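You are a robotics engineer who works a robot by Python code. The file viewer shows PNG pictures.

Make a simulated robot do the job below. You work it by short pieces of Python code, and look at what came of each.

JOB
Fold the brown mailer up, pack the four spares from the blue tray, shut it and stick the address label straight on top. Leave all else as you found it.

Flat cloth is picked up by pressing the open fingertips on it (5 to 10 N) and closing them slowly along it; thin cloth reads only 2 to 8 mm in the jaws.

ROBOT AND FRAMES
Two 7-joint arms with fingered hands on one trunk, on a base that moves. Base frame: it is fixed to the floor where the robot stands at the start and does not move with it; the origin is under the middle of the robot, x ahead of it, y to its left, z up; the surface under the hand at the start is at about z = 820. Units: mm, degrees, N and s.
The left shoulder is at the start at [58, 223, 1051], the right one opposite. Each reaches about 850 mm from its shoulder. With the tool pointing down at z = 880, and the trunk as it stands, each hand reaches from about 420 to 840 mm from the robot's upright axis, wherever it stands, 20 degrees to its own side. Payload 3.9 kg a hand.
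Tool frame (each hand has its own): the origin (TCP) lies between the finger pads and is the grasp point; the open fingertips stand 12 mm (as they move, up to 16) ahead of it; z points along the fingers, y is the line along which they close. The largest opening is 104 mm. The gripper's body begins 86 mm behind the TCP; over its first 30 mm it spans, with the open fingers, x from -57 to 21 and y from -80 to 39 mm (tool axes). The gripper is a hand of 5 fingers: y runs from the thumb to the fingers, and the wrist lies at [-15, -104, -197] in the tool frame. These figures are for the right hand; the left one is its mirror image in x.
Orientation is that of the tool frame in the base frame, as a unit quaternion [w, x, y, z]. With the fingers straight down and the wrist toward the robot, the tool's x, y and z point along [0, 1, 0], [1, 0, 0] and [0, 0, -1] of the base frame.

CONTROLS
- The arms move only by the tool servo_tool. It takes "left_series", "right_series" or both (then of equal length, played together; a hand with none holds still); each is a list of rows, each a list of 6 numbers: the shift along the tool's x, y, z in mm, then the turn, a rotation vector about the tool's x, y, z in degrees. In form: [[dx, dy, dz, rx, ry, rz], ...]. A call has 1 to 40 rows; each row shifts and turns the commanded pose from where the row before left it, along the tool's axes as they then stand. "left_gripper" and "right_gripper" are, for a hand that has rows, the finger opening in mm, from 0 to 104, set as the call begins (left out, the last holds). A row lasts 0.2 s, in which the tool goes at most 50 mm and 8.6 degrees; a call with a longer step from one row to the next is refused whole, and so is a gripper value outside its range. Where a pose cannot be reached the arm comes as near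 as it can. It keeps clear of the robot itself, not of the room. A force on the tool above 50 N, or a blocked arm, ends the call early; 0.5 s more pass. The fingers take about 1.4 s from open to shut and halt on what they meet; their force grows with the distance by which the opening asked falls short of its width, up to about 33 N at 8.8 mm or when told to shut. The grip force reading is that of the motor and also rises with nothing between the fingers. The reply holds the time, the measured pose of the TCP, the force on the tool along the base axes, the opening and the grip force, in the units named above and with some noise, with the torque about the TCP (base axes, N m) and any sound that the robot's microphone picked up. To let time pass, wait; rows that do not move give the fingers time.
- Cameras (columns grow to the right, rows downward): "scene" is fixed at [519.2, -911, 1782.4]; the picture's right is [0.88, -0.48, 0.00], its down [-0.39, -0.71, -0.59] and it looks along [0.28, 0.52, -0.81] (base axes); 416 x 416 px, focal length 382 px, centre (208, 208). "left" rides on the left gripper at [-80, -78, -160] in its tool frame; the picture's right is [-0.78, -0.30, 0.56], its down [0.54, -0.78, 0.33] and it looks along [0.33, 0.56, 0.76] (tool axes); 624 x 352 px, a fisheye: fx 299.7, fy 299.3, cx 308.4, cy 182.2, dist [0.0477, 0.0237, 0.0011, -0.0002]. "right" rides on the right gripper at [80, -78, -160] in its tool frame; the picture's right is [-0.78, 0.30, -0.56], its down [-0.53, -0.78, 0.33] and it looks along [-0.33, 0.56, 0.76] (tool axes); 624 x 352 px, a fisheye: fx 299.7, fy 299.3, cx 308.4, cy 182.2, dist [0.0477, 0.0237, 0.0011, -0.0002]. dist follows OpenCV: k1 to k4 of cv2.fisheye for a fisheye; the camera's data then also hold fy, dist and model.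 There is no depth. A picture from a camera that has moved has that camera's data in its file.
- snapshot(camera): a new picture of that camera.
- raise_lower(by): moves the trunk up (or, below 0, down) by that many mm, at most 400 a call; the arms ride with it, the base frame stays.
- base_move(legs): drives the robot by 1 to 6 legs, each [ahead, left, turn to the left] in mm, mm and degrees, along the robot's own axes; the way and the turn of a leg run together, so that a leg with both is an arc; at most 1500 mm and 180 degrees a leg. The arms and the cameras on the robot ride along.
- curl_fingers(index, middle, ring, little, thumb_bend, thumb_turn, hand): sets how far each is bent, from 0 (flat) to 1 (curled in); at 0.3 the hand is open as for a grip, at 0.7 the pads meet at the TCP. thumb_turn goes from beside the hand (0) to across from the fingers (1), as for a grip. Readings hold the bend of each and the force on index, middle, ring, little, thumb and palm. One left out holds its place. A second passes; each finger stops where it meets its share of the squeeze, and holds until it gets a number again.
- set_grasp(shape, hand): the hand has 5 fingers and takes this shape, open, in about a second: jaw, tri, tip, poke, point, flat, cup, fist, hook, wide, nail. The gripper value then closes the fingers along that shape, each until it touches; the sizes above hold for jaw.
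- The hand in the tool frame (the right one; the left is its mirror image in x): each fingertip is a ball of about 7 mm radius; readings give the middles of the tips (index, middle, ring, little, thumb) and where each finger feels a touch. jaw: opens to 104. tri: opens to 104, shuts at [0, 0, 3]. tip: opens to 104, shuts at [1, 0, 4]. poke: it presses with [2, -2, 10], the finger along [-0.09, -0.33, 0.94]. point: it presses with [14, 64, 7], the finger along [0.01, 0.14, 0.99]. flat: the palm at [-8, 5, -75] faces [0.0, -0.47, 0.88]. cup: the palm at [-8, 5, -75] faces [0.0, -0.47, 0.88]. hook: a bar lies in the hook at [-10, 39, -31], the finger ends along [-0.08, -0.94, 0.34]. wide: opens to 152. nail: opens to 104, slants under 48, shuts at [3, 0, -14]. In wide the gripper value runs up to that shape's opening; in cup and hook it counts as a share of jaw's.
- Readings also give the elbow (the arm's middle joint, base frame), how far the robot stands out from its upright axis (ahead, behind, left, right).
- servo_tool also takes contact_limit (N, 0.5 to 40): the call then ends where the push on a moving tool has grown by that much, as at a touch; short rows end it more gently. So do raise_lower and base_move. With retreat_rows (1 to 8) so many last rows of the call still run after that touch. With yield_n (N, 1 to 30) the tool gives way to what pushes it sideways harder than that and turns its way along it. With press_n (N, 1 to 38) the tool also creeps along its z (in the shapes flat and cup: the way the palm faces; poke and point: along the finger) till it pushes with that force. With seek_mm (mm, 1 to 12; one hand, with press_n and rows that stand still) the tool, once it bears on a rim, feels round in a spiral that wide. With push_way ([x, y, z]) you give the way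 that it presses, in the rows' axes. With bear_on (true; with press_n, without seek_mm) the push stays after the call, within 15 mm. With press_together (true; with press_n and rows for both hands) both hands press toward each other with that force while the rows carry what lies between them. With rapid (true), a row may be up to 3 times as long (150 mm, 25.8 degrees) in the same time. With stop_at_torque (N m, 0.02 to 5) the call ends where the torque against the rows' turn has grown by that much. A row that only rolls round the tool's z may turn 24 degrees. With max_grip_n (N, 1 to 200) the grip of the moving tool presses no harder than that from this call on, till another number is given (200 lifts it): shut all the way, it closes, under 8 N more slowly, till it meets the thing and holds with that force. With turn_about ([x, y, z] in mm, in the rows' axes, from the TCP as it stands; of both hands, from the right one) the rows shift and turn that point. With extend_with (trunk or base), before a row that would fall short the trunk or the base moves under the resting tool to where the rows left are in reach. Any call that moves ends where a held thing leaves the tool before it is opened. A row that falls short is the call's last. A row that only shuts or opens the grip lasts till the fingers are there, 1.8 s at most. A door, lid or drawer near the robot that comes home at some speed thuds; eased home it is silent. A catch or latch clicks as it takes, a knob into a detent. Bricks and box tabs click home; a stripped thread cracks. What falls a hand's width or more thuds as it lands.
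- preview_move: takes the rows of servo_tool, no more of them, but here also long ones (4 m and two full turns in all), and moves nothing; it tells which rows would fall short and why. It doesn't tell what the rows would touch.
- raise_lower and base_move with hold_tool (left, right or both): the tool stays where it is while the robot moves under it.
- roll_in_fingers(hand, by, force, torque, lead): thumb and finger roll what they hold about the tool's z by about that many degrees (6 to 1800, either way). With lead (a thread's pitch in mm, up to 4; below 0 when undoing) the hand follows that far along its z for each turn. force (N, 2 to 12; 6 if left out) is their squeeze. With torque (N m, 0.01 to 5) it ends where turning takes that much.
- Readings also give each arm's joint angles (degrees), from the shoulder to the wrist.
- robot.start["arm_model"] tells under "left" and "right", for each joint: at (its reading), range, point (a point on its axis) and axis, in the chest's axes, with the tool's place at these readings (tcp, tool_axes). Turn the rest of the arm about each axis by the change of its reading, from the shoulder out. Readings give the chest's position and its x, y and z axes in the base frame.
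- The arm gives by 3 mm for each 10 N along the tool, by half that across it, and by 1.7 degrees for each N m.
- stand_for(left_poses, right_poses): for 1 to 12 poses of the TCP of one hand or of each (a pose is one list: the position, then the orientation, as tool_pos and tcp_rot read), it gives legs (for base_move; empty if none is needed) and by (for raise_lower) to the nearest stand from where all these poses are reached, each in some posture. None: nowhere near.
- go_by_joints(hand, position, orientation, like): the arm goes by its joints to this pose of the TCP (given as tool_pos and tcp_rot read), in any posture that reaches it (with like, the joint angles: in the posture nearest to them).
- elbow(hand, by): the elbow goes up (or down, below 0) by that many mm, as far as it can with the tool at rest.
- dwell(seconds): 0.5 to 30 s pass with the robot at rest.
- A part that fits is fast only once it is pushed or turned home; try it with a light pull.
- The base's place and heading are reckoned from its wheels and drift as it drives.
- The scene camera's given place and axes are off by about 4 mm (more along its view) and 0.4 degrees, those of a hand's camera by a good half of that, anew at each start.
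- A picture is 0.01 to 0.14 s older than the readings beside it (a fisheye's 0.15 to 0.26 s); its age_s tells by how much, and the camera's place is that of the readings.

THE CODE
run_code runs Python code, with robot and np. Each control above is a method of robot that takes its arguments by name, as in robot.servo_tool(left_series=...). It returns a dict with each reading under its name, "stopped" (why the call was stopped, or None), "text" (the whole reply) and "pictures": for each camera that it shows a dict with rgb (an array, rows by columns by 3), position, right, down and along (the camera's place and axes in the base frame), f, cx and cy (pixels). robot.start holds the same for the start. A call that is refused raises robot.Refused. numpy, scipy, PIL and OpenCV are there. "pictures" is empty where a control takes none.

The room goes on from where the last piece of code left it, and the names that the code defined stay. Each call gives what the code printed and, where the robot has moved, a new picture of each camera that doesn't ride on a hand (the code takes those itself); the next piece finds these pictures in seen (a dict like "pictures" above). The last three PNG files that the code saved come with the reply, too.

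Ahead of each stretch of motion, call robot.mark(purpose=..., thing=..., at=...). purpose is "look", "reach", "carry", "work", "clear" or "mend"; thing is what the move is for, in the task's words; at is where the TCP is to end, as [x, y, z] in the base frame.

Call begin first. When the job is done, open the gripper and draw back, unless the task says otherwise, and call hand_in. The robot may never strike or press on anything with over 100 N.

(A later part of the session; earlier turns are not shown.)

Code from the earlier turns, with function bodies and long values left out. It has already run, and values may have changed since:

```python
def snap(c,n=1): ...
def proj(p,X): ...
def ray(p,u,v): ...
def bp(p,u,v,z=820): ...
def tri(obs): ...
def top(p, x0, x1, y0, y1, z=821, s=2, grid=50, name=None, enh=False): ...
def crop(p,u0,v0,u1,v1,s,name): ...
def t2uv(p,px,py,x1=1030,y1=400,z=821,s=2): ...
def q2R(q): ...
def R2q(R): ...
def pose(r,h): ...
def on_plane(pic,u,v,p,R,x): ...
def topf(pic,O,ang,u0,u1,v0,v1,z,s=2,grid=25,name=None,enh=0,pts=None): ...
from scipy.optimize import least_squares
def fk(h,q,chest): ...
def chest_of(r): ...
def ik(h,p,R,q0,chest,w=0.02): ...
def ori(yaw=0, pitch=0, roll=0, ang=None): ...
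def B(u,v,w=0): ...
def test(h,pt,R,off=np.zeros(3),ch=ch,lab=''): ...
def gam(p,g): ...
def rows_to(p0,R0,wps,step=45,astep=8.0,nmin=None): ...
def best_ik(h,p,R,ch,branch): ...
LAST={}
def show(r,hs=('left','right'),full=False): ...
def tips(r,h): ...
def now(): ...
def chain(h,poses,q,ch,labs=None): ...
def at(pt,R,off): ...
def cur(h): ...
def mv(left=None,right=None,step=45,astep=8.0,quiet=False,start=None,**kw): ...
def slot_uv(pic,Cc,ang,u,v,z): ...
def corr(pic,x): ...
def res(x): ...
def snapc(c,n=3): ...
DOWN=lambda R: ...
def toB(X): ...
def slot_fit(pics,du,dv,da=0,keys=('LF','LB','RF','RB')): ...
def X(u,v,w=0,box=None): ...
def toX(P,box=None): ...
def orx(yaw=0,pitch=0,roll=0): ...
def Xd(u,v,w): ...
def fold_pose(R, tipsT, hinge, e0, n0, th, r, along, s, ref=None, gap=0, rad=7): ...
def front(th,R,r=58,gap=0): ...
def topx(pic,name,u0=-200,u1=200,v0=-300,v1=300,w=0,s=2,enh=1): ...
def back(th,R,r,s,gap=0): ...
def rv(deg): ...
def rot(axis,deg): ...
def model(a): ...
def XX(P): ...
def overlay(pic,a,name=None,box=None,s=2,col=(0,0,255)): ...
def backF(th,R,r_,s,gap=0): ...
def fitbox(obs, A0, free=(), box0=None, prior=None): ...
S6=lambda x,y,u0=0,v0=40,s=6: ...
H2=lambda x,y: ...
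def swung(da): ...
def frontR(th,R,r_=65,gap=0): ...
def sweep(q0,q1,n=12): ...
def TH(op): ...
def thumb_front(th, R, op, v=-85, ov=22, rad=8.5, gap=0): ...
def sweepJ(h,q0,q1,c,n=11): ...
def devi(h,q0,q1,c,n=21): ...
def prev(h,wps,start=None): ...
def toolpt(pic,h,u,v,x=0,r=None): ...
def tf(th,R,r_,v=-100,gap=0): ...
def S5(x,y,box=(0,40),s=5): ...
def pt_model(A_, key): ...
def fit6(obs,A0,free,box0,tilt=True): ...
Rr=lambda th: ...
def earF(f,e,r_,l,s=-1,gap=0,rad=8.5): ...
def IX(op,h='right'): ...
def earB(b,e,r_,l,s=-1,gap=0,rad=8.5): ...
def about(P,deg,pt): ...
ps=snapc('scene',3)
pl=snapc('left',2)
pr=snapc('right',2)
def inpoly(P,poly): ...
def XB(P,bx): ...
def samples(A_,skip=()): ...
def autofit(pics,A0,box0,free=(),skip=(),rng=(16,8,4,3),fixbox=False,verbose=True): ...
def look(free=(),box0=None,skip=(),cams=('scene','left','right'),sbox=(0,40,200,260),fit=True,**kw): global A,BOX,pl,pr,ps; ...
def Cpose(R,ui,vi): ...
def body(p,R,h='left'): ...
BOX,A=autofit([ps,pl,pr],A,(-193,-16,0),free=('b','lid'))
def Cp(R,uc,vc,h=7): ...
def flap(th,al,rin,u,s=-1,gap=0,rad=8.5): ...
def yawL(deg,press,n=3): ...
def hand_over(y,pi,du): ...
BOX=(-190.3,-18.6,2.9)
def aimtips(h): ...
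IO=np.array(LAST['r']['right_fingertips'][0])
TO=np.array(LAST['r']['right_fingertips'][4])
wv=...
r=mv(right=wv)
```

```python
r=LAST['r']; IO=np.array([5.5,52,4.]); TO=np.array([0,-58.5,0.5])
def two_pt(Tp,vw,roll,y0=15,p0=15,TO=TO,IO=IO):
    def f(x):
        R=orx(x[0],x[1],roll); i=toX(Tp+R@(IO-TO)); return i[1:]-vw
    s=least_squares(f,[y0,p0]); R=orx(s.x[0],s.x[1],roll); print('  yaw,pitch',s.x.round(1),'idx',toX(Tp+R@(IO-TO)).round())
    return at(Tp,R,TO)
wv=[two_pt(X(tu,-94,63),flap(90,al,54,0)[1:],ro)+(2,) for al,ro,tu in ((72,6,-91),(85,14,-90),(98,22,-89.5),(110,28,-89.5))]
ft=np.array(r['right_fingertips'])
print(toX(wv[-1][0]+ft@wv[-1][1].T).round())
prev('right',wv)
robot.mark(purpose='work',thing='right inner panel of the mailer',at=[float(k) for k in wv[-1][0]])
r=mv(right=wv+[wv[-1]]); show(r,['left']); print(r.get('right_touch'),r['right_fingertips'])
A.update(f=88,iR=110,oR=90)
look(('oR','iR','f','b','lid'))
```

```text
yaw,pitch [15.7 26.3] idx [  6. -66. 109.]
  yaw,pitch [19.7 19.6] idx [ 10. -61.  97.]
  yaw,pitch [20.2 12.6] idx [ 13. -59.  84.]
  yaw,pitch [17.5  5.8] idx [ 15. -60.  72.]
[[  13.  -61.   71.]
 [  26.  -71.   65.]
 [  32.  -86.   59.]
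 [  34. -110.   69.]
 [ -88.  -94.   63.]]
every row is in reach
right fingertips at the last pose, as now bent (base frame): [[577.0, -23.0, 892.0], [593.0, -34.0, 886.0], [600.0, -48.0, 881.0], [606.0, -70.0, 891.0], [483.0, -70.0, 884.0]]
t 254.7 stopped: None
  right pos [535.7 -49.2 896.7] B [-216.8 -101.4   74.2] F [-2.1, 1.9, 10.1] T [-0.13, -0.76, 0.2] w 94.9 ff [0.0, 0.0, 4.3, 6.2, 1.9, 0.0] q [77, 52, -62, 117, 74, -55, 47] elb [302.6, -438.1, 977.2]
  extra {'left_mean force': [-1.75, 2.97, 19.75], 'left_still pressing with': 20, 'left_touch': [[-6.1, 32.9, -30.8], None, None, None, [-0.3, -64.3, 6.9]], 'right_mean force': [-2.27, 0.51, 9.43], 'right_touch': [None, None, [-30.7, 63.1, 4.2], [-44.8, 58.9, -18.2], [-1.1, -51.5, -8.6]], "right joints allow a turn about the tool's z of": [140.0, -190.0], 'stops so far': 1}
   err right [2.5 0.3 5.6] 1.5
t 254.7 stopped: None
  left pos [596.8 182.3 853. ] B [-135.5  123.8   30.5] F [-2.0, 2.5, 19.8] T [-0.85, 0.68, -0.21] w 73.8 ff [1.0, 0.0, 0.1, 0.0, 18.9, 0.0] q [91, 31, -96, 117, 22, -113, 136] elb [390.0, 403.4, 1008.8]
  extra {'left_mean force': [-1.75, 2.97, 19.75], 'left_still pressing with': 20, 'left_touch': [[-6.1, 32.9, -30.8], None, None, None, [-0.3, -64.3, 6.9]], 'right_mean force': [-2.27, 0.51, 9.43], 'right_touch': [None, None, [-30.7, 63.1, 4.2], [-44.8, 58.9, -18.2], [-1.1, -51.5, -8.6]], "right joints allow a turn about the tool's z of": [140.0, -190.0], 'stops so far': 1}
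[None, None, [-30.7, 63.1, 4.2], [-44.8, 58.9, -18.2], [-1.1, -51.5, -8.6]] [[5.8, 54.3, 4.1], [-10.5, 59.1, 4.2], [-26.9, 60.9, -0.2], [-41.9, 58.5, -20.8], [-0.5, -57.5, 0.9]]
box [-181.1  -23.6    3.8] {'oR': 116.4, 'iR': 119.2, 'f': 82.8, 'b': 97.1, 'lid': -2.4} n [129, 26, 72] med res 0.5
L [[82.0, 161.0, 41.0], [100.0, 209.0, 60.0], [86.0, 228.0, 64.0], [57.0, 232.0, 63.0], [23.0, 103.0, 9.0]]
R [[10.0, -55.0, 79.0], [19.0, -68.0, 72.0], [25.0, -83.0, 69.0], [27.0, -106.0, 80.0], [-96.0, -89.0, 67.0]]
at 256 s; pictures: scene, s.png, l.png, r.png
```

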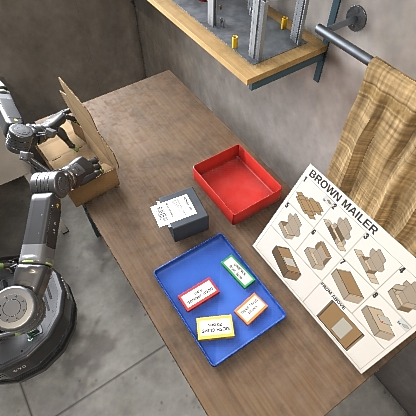

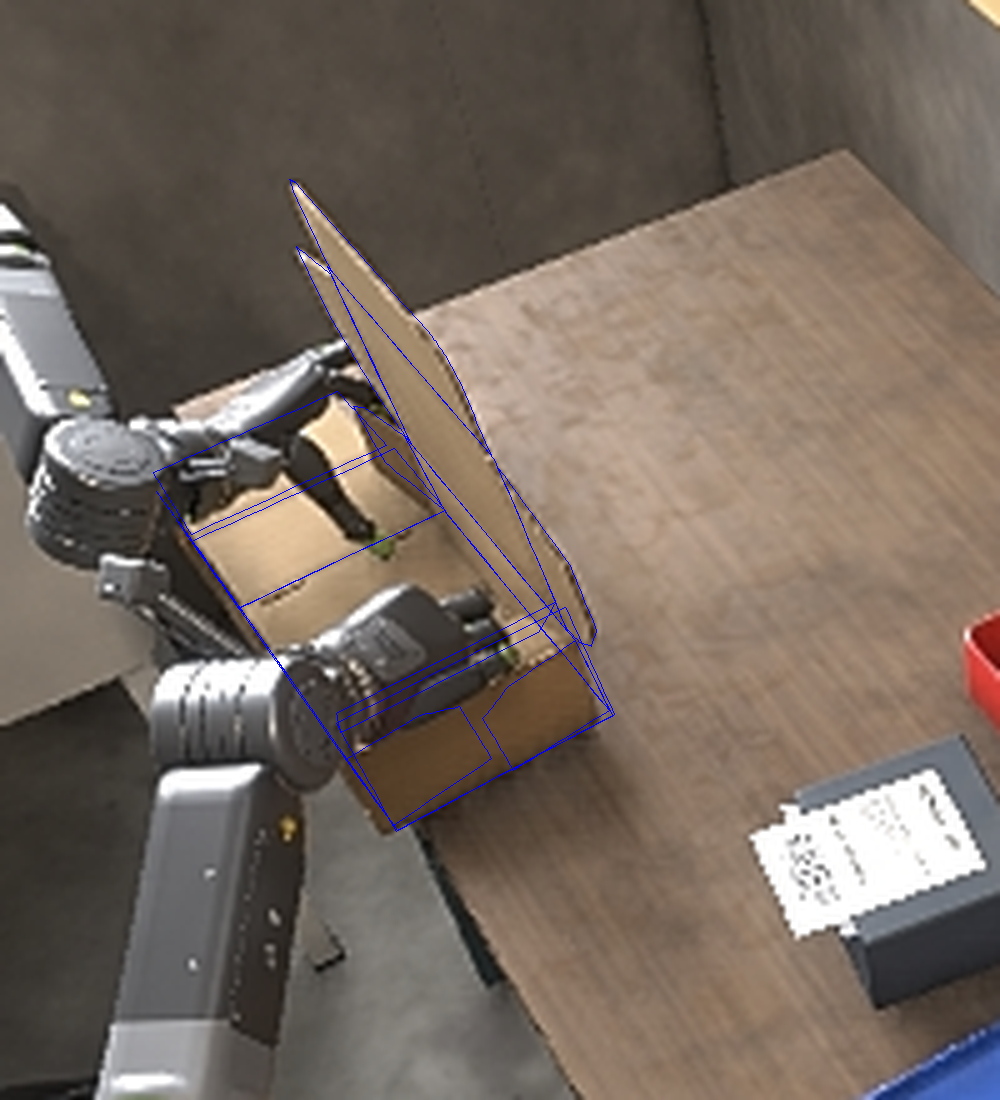

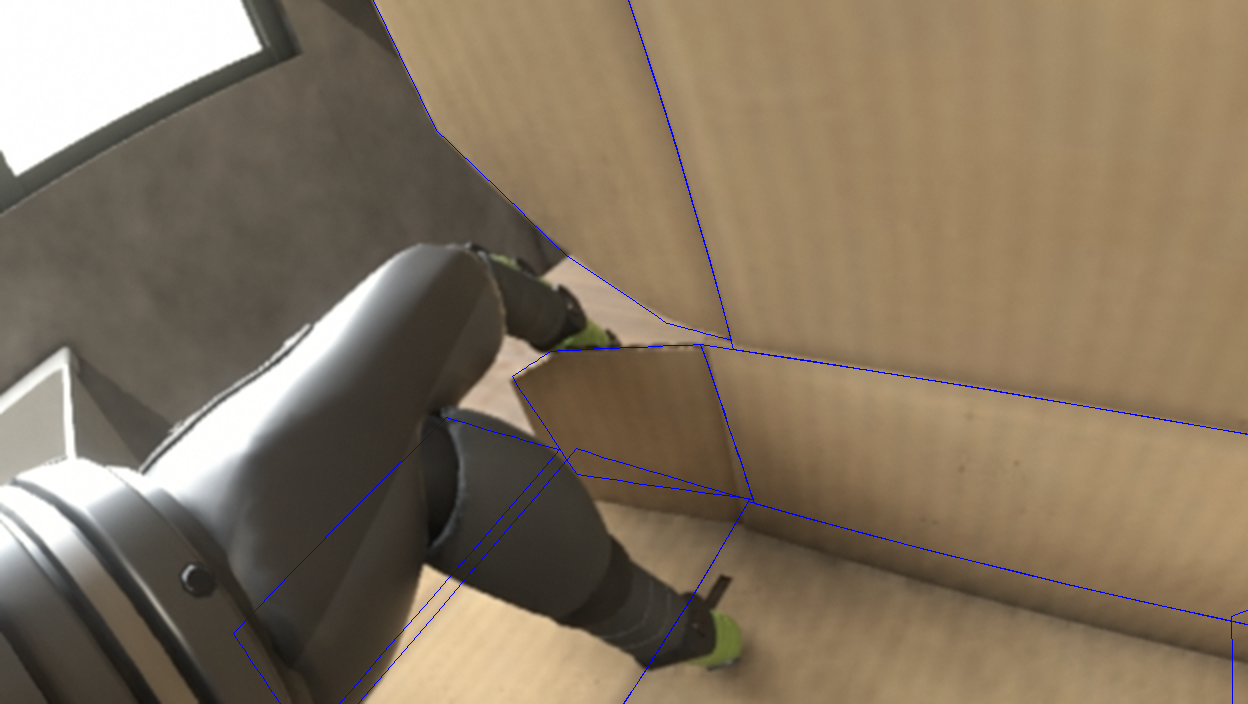

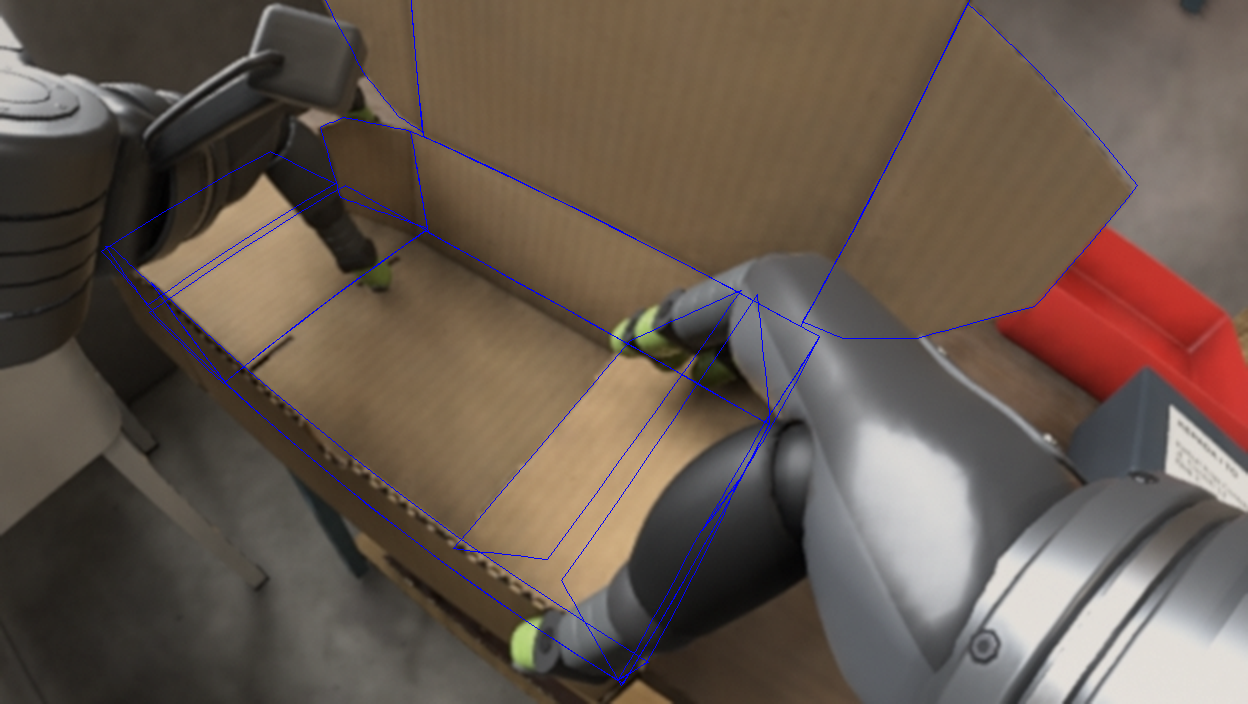

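```python
A.update(f=88,iR=135,oR=90,b=91,lid=2.5)
BOX=(-190.3,-20,2.9)
_,A=autofit([ps,pl,pr],A,BOX,free=('iR','f'),fixbox=True,rng=(10,6,3))
overlay(ps,A,'s.png',(40,120,150,220),9); overlay(pr,A,'r.png',None,2); crop(ps,40,120,150,220,9,'l.png')
print(toX(tips(LAST['r'],'right')).round(1))
```

```text
box [-190.3  -20.     3.2] {'iR': 145.8, 'f': 88.7} n [133, 19, 57] med res 0.85
[[  19.8  -59.1   79.5]
 [  29.   -71.5   72.4]
 [  35.4  -86.9   68.8]
 [  37.8 -110.    79.7]
 [ -85.6  -94.8   66.6]]
at 256 s; pictures: s.png, r.png, l.png
```

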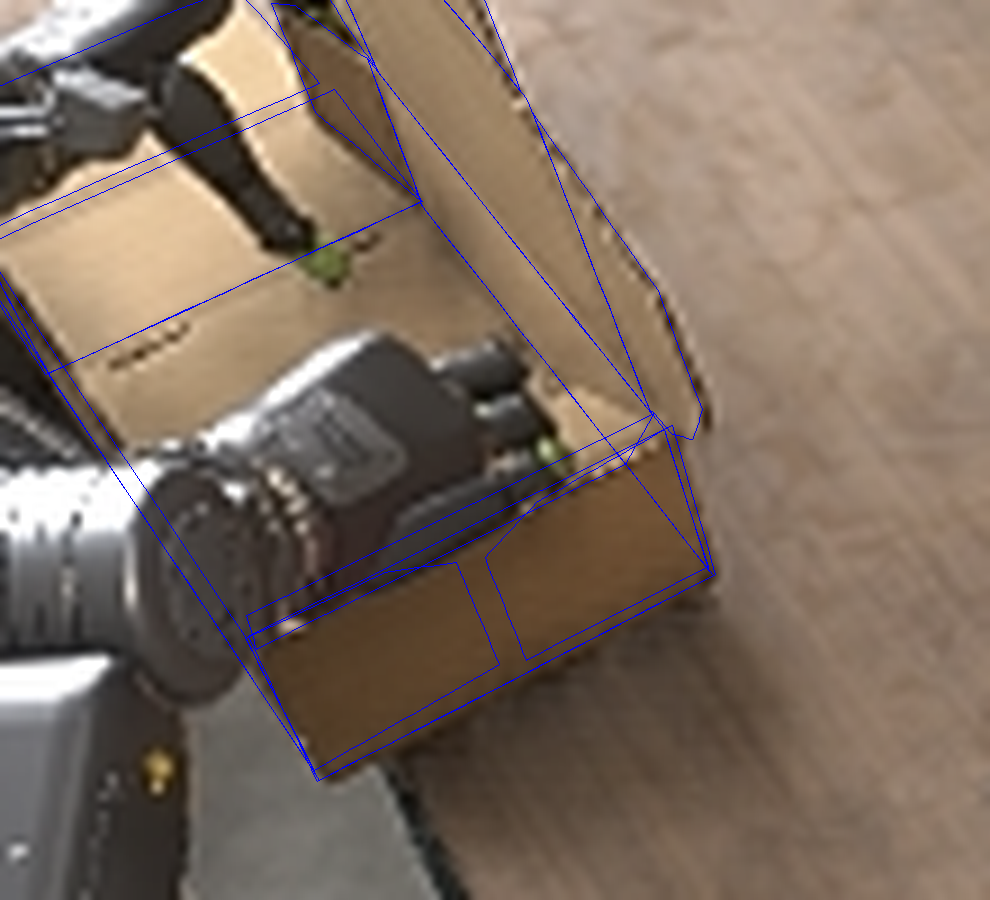

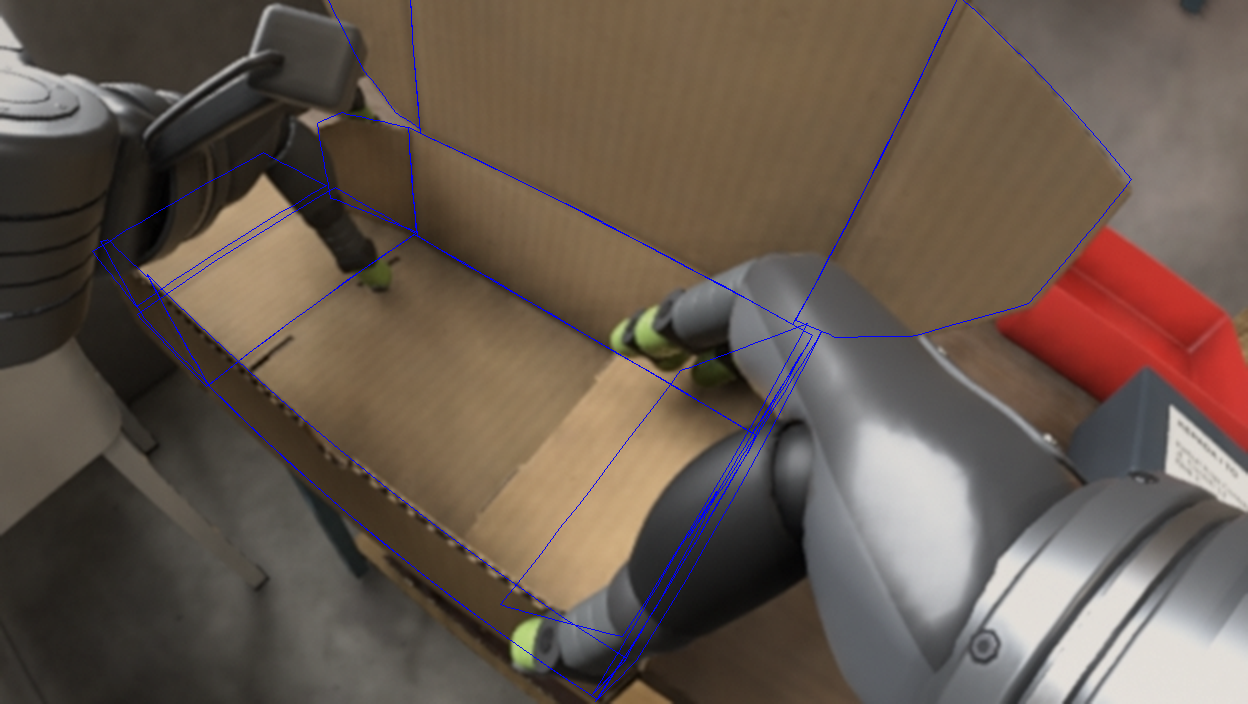

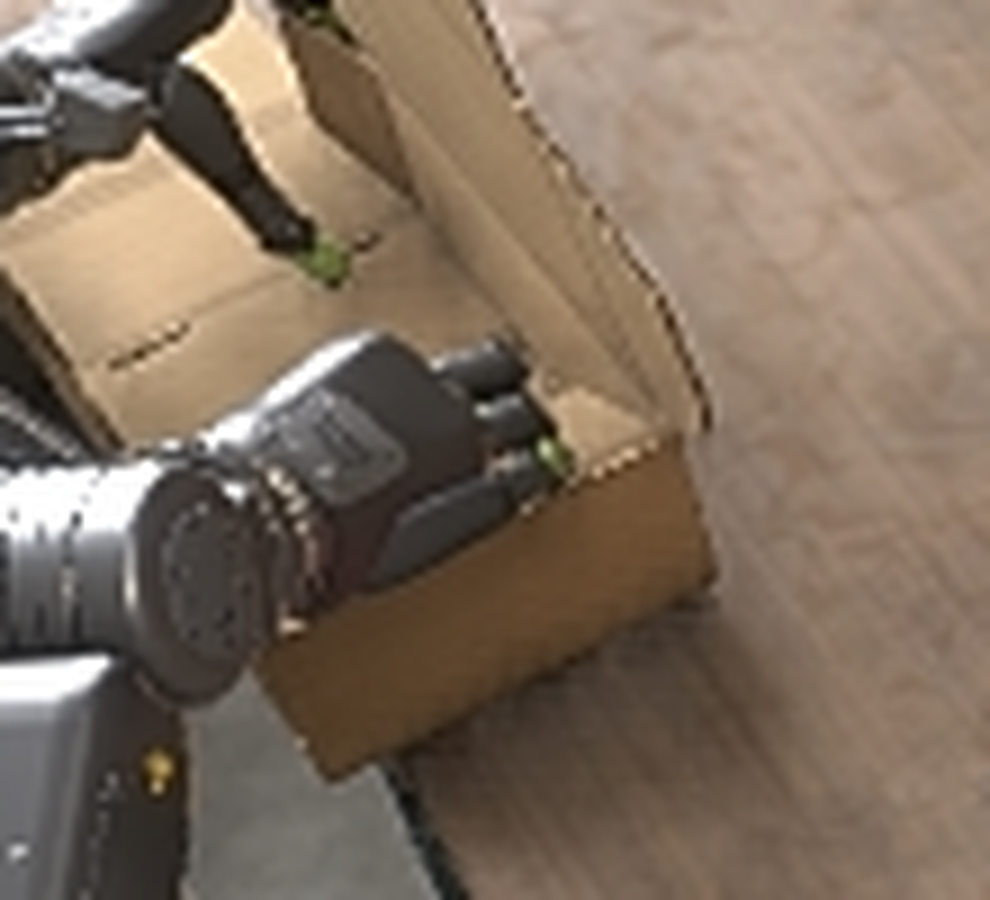

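```python
def fitA(obs,A0,free,box=None):
    def f(x):
        A_=dict(A0,**dict(zip(free,x))); return np.concatenate([proj(pic,XB(pt_model(A_,key),box or BOX))-np.array(uv) for pic,key,uv in obs])
    s=least_squares(f,[A0.get(k,0) for k in free]); print(dict(zip(free,s.x.round(1))),s.fun.round(1)); return dict(A0,**{k:float(v) for k,v in zip(free,s.x)})
A=fitA([(pr,('iR',-72,-282),H2(470,532)),(pr,('iR',-25,-282),H2(526,466)),(pr,('iR',25,-282),H2(600,380)),(ps,('oR',78,-199),S5(680,433,(40,120),9))],dict(A,iR=120),['oR','iR'])
overlay(pr,A,'r.png',None,2)
print([flap(A['oR'],A['iR'],ri,0).round(1) for ri in (0,10,30,50,60)])
```

```text
{'oR': np.float64(89.1), 'iR': np.float64(122.5)} [-8.3  8.9  3.7 -4.   1.7 -1.2 -0.7 -0.6]
[array([   0. , -109.8,   89.5]), array([   0. , -101.3,   84.2]), array([  0. , -84.2,  73.8]), array([  0. , -67.2,  63.3]), array([  0. , -58.7,  58.1])]
at 256 s; pictures: r.png
```

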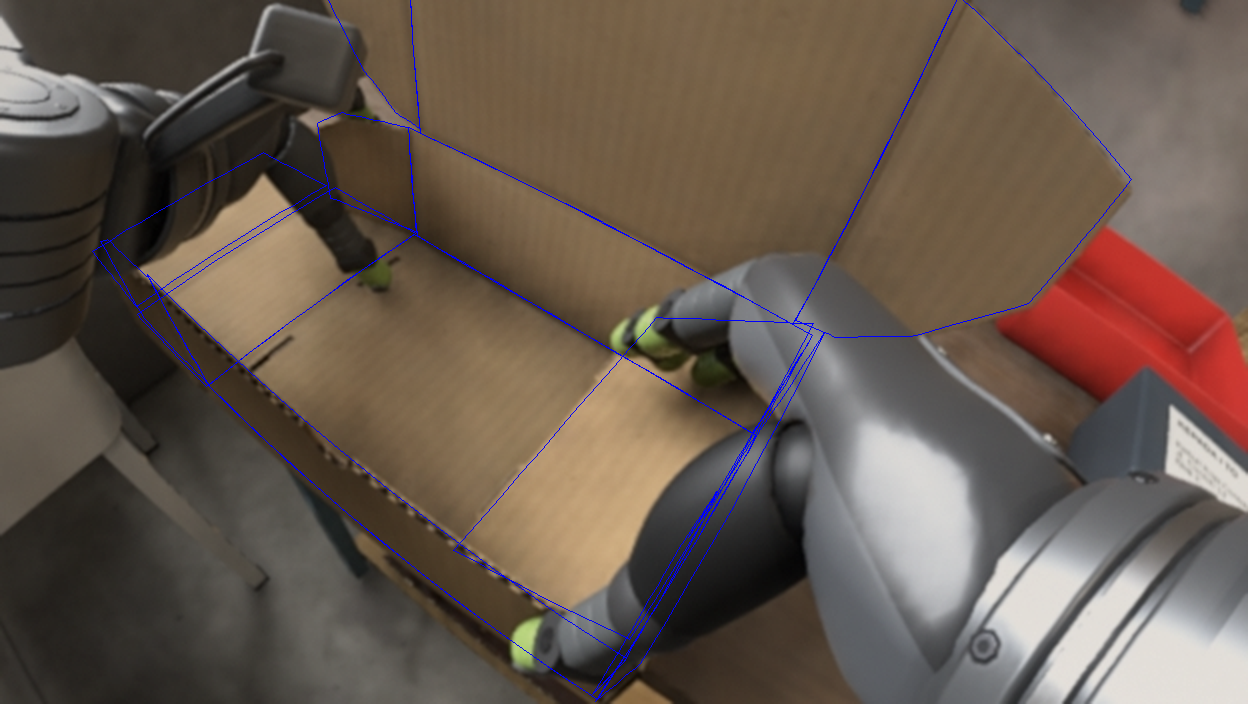

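```python
RG=np.array([-27,60,0.]); ft=np.array(LAST['r']['right_fingertips'])
wv=[at(X(*pt),orx(*o),RG)+(2,) for pt,o in (((22,-77,69),(23,4,14)),((4,-68,66),(40,3,4)),((0,-63,64),(58,6,0)),((8,-63,64),(72,9,0)))]
for P in wv: print(toX(P[0]+ft@P[1].T).round().tolist())
prev('right',wv)
robot.mark(purpose='work',thing='right side wall of the mailer (roll it over)',at=[float(k) for k in wv[-1][0]])
r=mv(right=wv); show(r,['left']); print(r.get('right_touch'),r['right_fingertips'])
A.update(iR=116,f=85)
look(fit=False)
```

```text
[[4.0, -49.0, 73.0], [15.0, -62.0, 69.0], [23.0, -77.0, 69.0], [27.0, -96.0, 85.0], [-97.0, -97.0, 67.0]]
[[-21.0, -46.0, 64.0], [-7.0, -56.0, 63.0], [5.0, -67.0, 66.0], [13.0, -82.0, 86.0], [-103.0, -123.0, 61.0]]
[[-31.0, -50.0, 59.0], [-14.0, -55.0, 60.0], [0.0, -62.0, 64.0], [11.0, -74.0, 85.0], [-84.0, -148.0, 51.0]]
[[-25.0, -58.0, 59.0], [-8.0, -58.0, 60.0], [8.0, -62.0, 64.0], [21.0, -72.0, 84.0], [-53.0, -165.0, 45.0]]
every row is in reach
right fingertips at the last pose, as now bent (base frame): [[537.0, -26.0, 875.0], [555.0, -25.0, 875.0], [570.0, -29.0, 877.0], [584.0, -38.0, 896.0], [521.0, -137.0, 861.0]]
t 260.1 stopped: None
  right pos [532.3 -80.5 871.2] B [-223.  -132.3   48.7] F [-1.6, 1.0, 1.6] T [0.08, -0.05, 0.08] w 97.8 ff [0.2, 0.8, 1.2, 0.0, 0.0, 0.0] q [80, 48, -64, 102, 104, -65, -33] elb [319.7, -423.9, 982.4]
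  extra {'left_still pressing with': 20, 'left_touch': [[-6.1, 32.9, -30.2], None, None, None, [0.9, -64.1, 8.3]], 'right_touch': [None, [-11.5, 56.0, 8.3], [-27.7, 55.9, 4.9], None, None], "right joints allow a turn about the tool's z of": [210.0, -150.0], 'stops so far': 1}
   err right [-2.4  0.2 -5.9] 1.5
t 260.1 stopped: None
  left pos [597.1 182.5 853.4] B [-135.2  124.    30.9] F [-2.5, 3.5, 18.6] T [-0.82, 0.66, -0.26] w 74.2 ff [1.0, 0.0, 0.0, 0.1, 18.4, 0.1] q [92, 31, -95, 117, 22, -114, 136] elb [390.0, 403.4, 1008.8]
  extra {'left_still pressing with': 20, 'left_touch': [[-6.1, 32.9, -30.2], None, None, None, [0.9, -64.1, 8.3]], 'right_touch': [None, [-11.5, 56.0, 8.3], [-27.7, 55.9, 4.9], None, None], "right joints allow a turn about the tool's z of": [210.0, -150.0], 'stops so far': 1}
[None, [-11.5, 56.0, 8.3], [-27.7, 55.9, 4.9], None, None] [[5.5, 56.0, 3.8], [-10.5, 59.1, 4.2], [-27.0, 59.1, 0.9], [-42.7, 55.8, -19.3], [-0.2, -60.1, 2.1]]
L [[88.0, 158.0, 42.0], [107.0, 207.0, 61.0], [92.0, 226.0, 65.0], [62.0, 229.0, 64.0], [31.0, 99.0, 10.0]]
R [[-26.0, -56.0, 53.0], [-10.0, -58.0, 53.0], [6.0, -63.0, 56.0], [19.0, -74.0, 75.0], [-57.0, -167.0, 38.0]]
at 261 s; pictures: scene, s.png, l.png, r.png
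```

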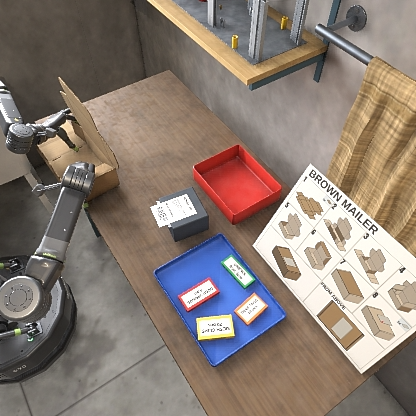

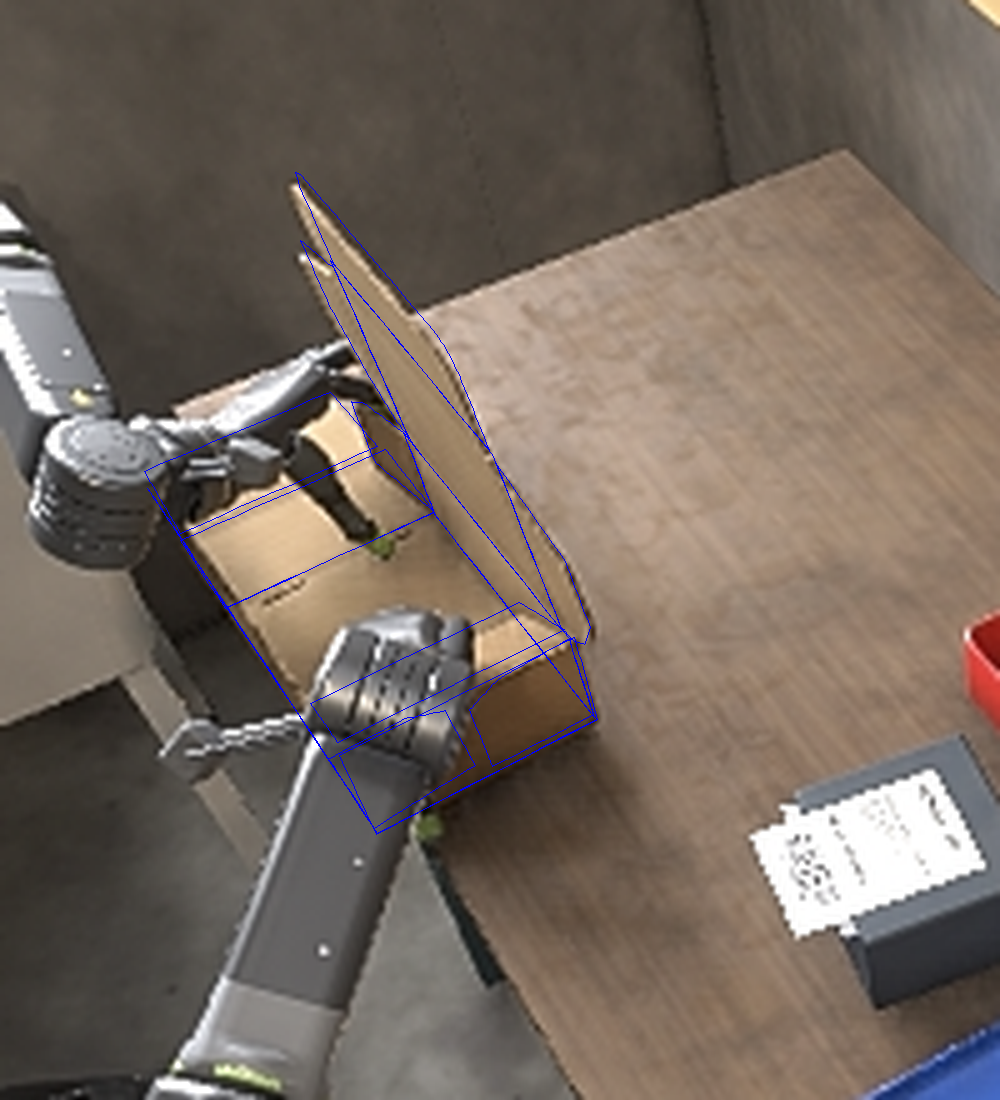

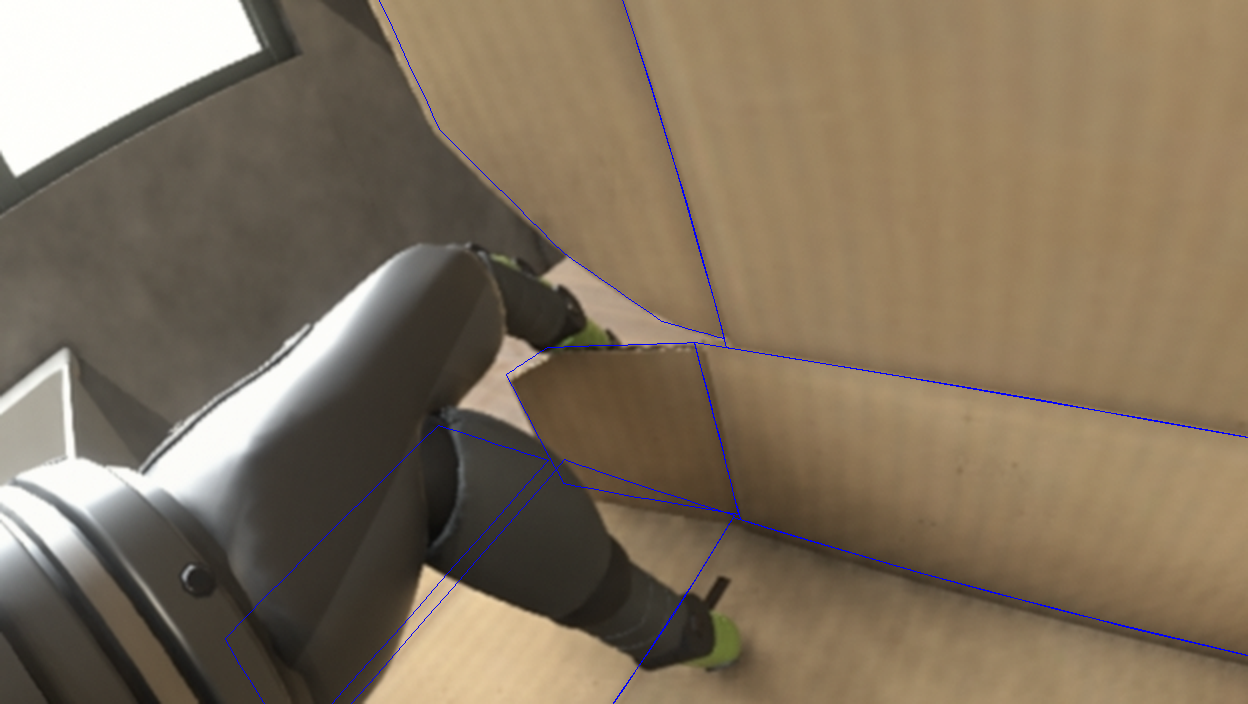

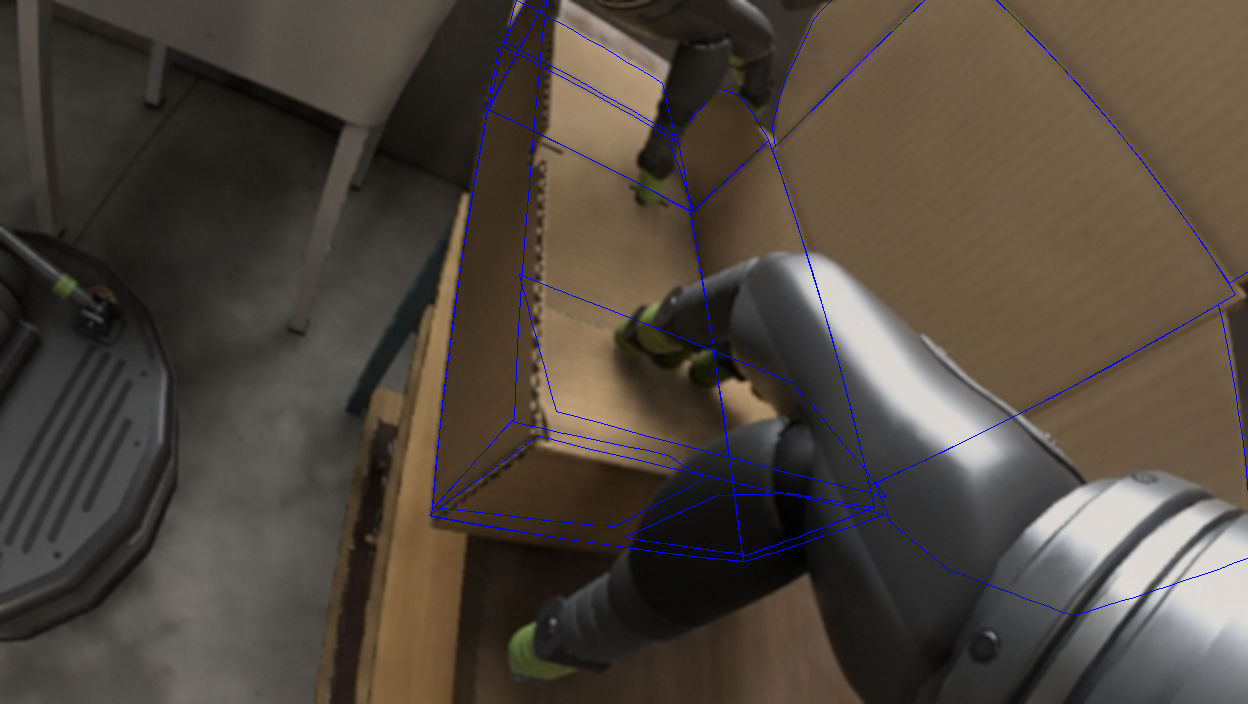

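```python
def MD(op): return np.array([-10.5,op/2+7.5,4.])
OP=52
wv=[at(X(0,-64,55),orx(82,14),MD(70))+(2,),at(X(4,-69,53),orx(90,20),MD(OP))+(3,)]
print(toX(wv[-1][0]+wv[-1][1]@TH(OP)).round(1))
r=mv(right=wv,right_gripper=OP); show(r,['left']); print(r.get('right_touch'),r['right_fingertips'])
A.update(iR=135,f=90)
look(fit=False)
```

```text
[  -6.5 -133.1   31.8]
t 263.1 stopped: None
  right pos [562.  -69.  867.8] B [-192.4 -123.5   45.3] F [0.7, -0.2, 0.3] T [-0.02, -0.01, -0.03] w 62.0 ff [1.4, 0.6, 0.0, 0.0, 2.0, 0.1] q [76, 39, -58, 82, 119, -76, -63] elb [346.7, -384.1, 955.8]
  extra {'left_still pressing with': 20, 'left_touch': [[-6.0, 32.8, -30.1], None, None, None, [1.3, -64.9, 7.1]], 'right_touch': [[6.0, 41.0, 8.5], [-11.4, 40.7, 8.2], None, None, [0.1, -21.8, 5.6]], "right joints allow a turn about the tool's z of": [220.0, -110.0], 'stops so far': 1}
   err right [-0.6 -1.5 -0. ] 0.5
t 263.1 stopped: None
  left pos [597.3 182.4 853.4] B [-135.   123.8   30.9] F [-2.7, 3.0, 21.3] T [-0.85, 0.74, -0.28] w 74.2 ff [0.9, 0.0, 0.0, 0.0, 19.8, 0.0] q [92, 31, -95, 117, 22, -114, 135] elb [390.0, 403.4, 1008.8]
  extra {'left_still pressing with': 20, 'left_touch': [[-6.0, 32.8, -30.1], None, None, None, [1.3, -64.9, 7.1]], 'right_touch': [[6.0, 41.0, 8.5], [-11.4, 40.7, 8.2], None, None, [0.1, -21.8, 5.6]], "right joints allow a turn about the tool's z of": [220.0, -110.0], 'stops so far': 1}
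[[6.0, 41.0, 8.5], [-11.4, 40.7, 8.2], None, None, [0.1, -21.8, 5.6]] [[6.4, 44.9, 4.1], [-10.5, 46.7, 4.0], [-27.1, 55.4, 0.0], [-43.3, 54.9, -17.8], [0.3, -27.4, 2.6]]
L [[89.0, 158.0, 42.0], [107.0, 206.0, 61.0], [93.0, 225.0, 65.0], [63.0, 229.0, 64.0], [31.0, 99.0, 10.0]]
R [[-13.0, -60.0, 57.0], [4.0, -58.0, 57.0], [20.0, -51.0, 64.0], [36.0, -58.0, 80.0], [-8.0, -128.0, 34.0]]
at 263 s; pictures: scene, s.png, l.png, r.png
```

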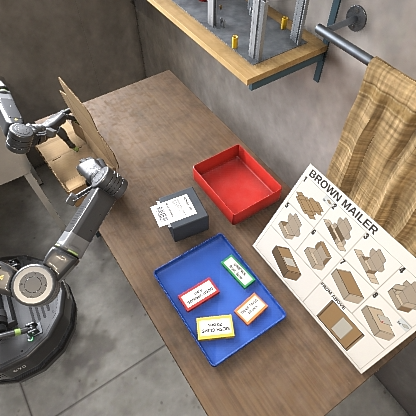

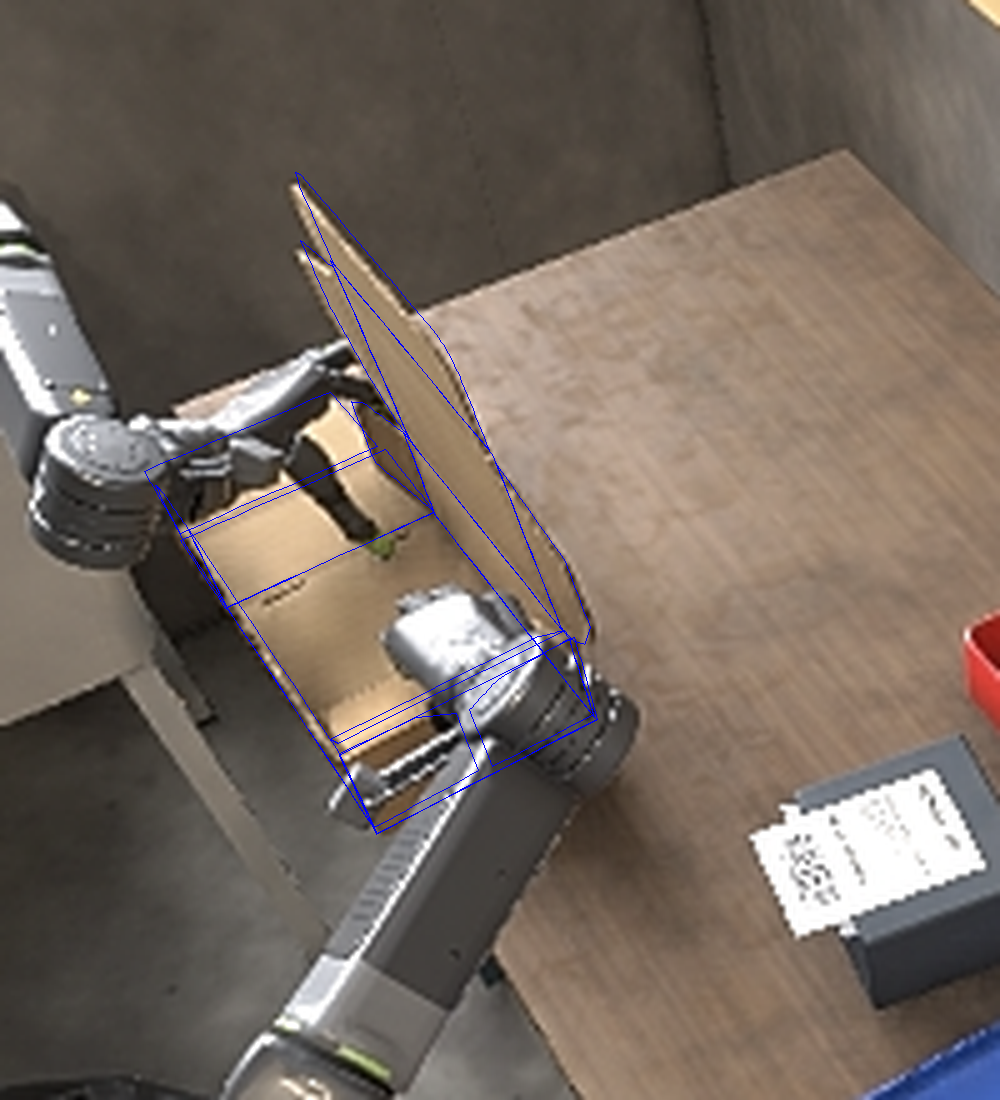

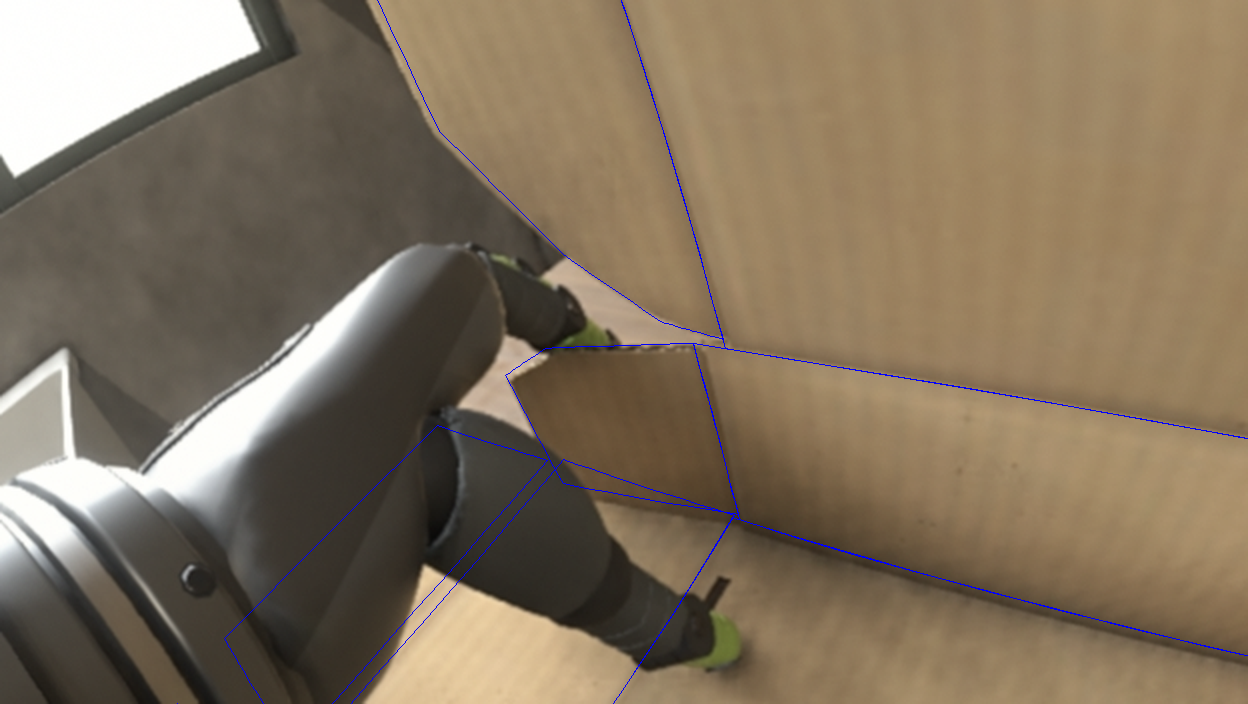

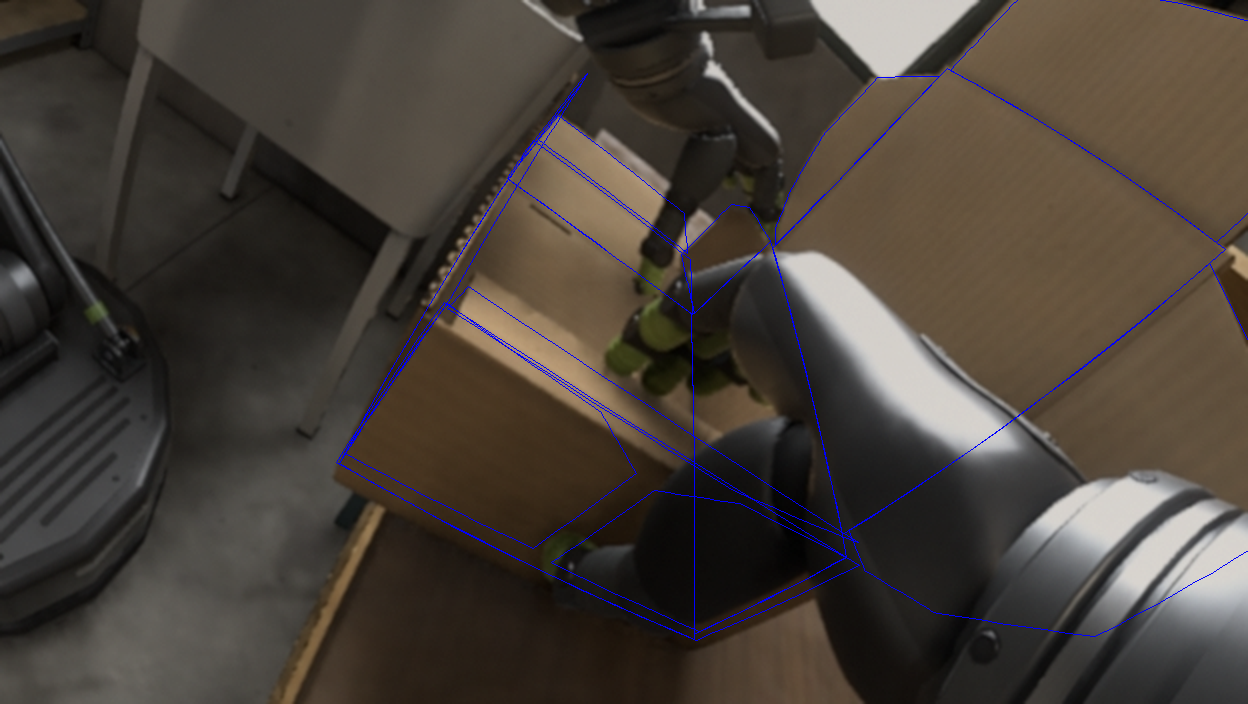

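```python
import inspect
look(fit=False)
show(LAST['r'])
print(LAST['r']['text'])
```

```text
L [[89.0, 158.0, 42.0], [107.0, 206.0, 61.0], [93.0, 225.0, 65.0], [63.0, 229.0, 64.0], [31.0, 99.0, 10.0]]
R [[-13.0, -60.0, 57.0], [4.0, -58.0, 57.0], [20.0, -51.0, 64.0], [36.0, -58.0, 80.0], [-8.0, -128.0, 34.0]]
t 263.1 stopped: None
  left pos [597.3 182.4 853.4] B [-135.   123.8   30.9] F [-2.7, 3.0, 21.3] T [-0.85, 0.74, -0.28] w 74.2 ff [0.9, 0.0, 0.0, 0.0, 19.8, 0.0] q [92, 31, -95, 117, 22, -114, 135] elb [390.0, 403.4, 1008.8]
  right pos [562.  -69.  867.8] B [-192.4 -123.5   45.3] F [0.7, -0.2, 0.3] T [-0.02, -0.01, -0.03] w 62.0 ff [1.4, 0.6, 0.0, 0.0, 2.0, 0.1] q [76, 39, -58, 82, 119, -76, -63] elb [346.7, -384.1, 955.8]
  extra {'left_still pressing with': 20, 'left_touch': [[-6.0, 32.8, -30.1], None, None, None, [1.3, -64.9, 7.1]], 'right_touch': [[6.0, 41.0, 8.5], [-11.4, 40.7, 8.2], None, None, [0.1, -21.8, 5.6]], "right joints allow a turn about the tool's z of": [220.0, -110.0], 'stops so far': 1}
time_s: 263.1
left_tool_pos: [597.3, 182.4, 853.4]
left_tcp_rot: [0.256, 0.325, 0.903, 0.114]
left_wrist_force: [-2.7, 3.0, 21.3]
left_still pressing with: 20
left_torque: [-0.85, 0.74, -0.28]
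left_gripper_width: 74.2
left_finger_force: 10.8
left_shape: fingers
left_bend: [0.5, 0.15, 0.08, 0.07, 0.33, 0.96]
left_finger forces: [0.9, 0.0, 0.0, 0.0, 19.8, 0.0]
left_fingertips: [[-6.3, 32.2, 4.3], [11.4, 83.7, -3.7], [31.8, 89.1, -15.4], [51.7, 72.3, -30.7], [-4.3, -56.2, 2.3]]
left_touch: [[-6.0, 32.8, -30.1], -, -, -, [1.3, -64.9, 7.1]]
left_joint angles: [91.5, 31.1, -95.4, 116.9, 21.8, -113.6, 135.4]
left_elbow: [390.0, 403.4, 1008.8]
right_tool_pos: [562.0, -69.0, 867.8]
right_tcp_rot: [-0.014, -0.065, 0.983, 0.171]
right_wrist_force: [0.7, -0.2, 0.3]
right_torque: [-0.02, -0.01, -0.03]
right_gripper_width: 62.0
right_finger_force: 5.3
right_shape: jaw
right_bend: [0.41, 0.4, 0.34, 0.33, 0.5, 1.0]
right_finger forces: [1.4, 0.6, 0.0, 0.0, 2.0, 0.1]
right_fingertips: [[6.4, 44.9, 4.1], [-10.5, 46.7, 4.0], [-27.1, 55.4, 0.0], [-43.3, 54.9, -17.8], [0.3, -27.4, 2.6]]
right_touch: [[6.0, 41.0, 8.5], [-11.4, 40.7, 8.2], -, -, [0.1, -21.8, 5.6]]
right_joint angles: [76.0, 39.0, -57.7, 82.0, 119.2, -75.6, -62.6]
right_elbow: [346.7, -384.1, 955.8]
right joints allow a turn about the tool's z of: [220.0, -110.0]
trunk travel left (down, up): [-175.0, 216.0]
robot x, y, heading: [39.6, 30.4, -0.1]
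stands out: [612.0, 425.0, 439.0, 495.0]
chest position: [61.4, 29.6, 1056.3]
chest axes: [[0.986, -0.001, -0.1666], [0.001, 1.0, 0.0002], [0.1666, -0.0003, 0.986]]
stops so far: 1
at 263 s; pictures: s.png, l.png, r.png
```

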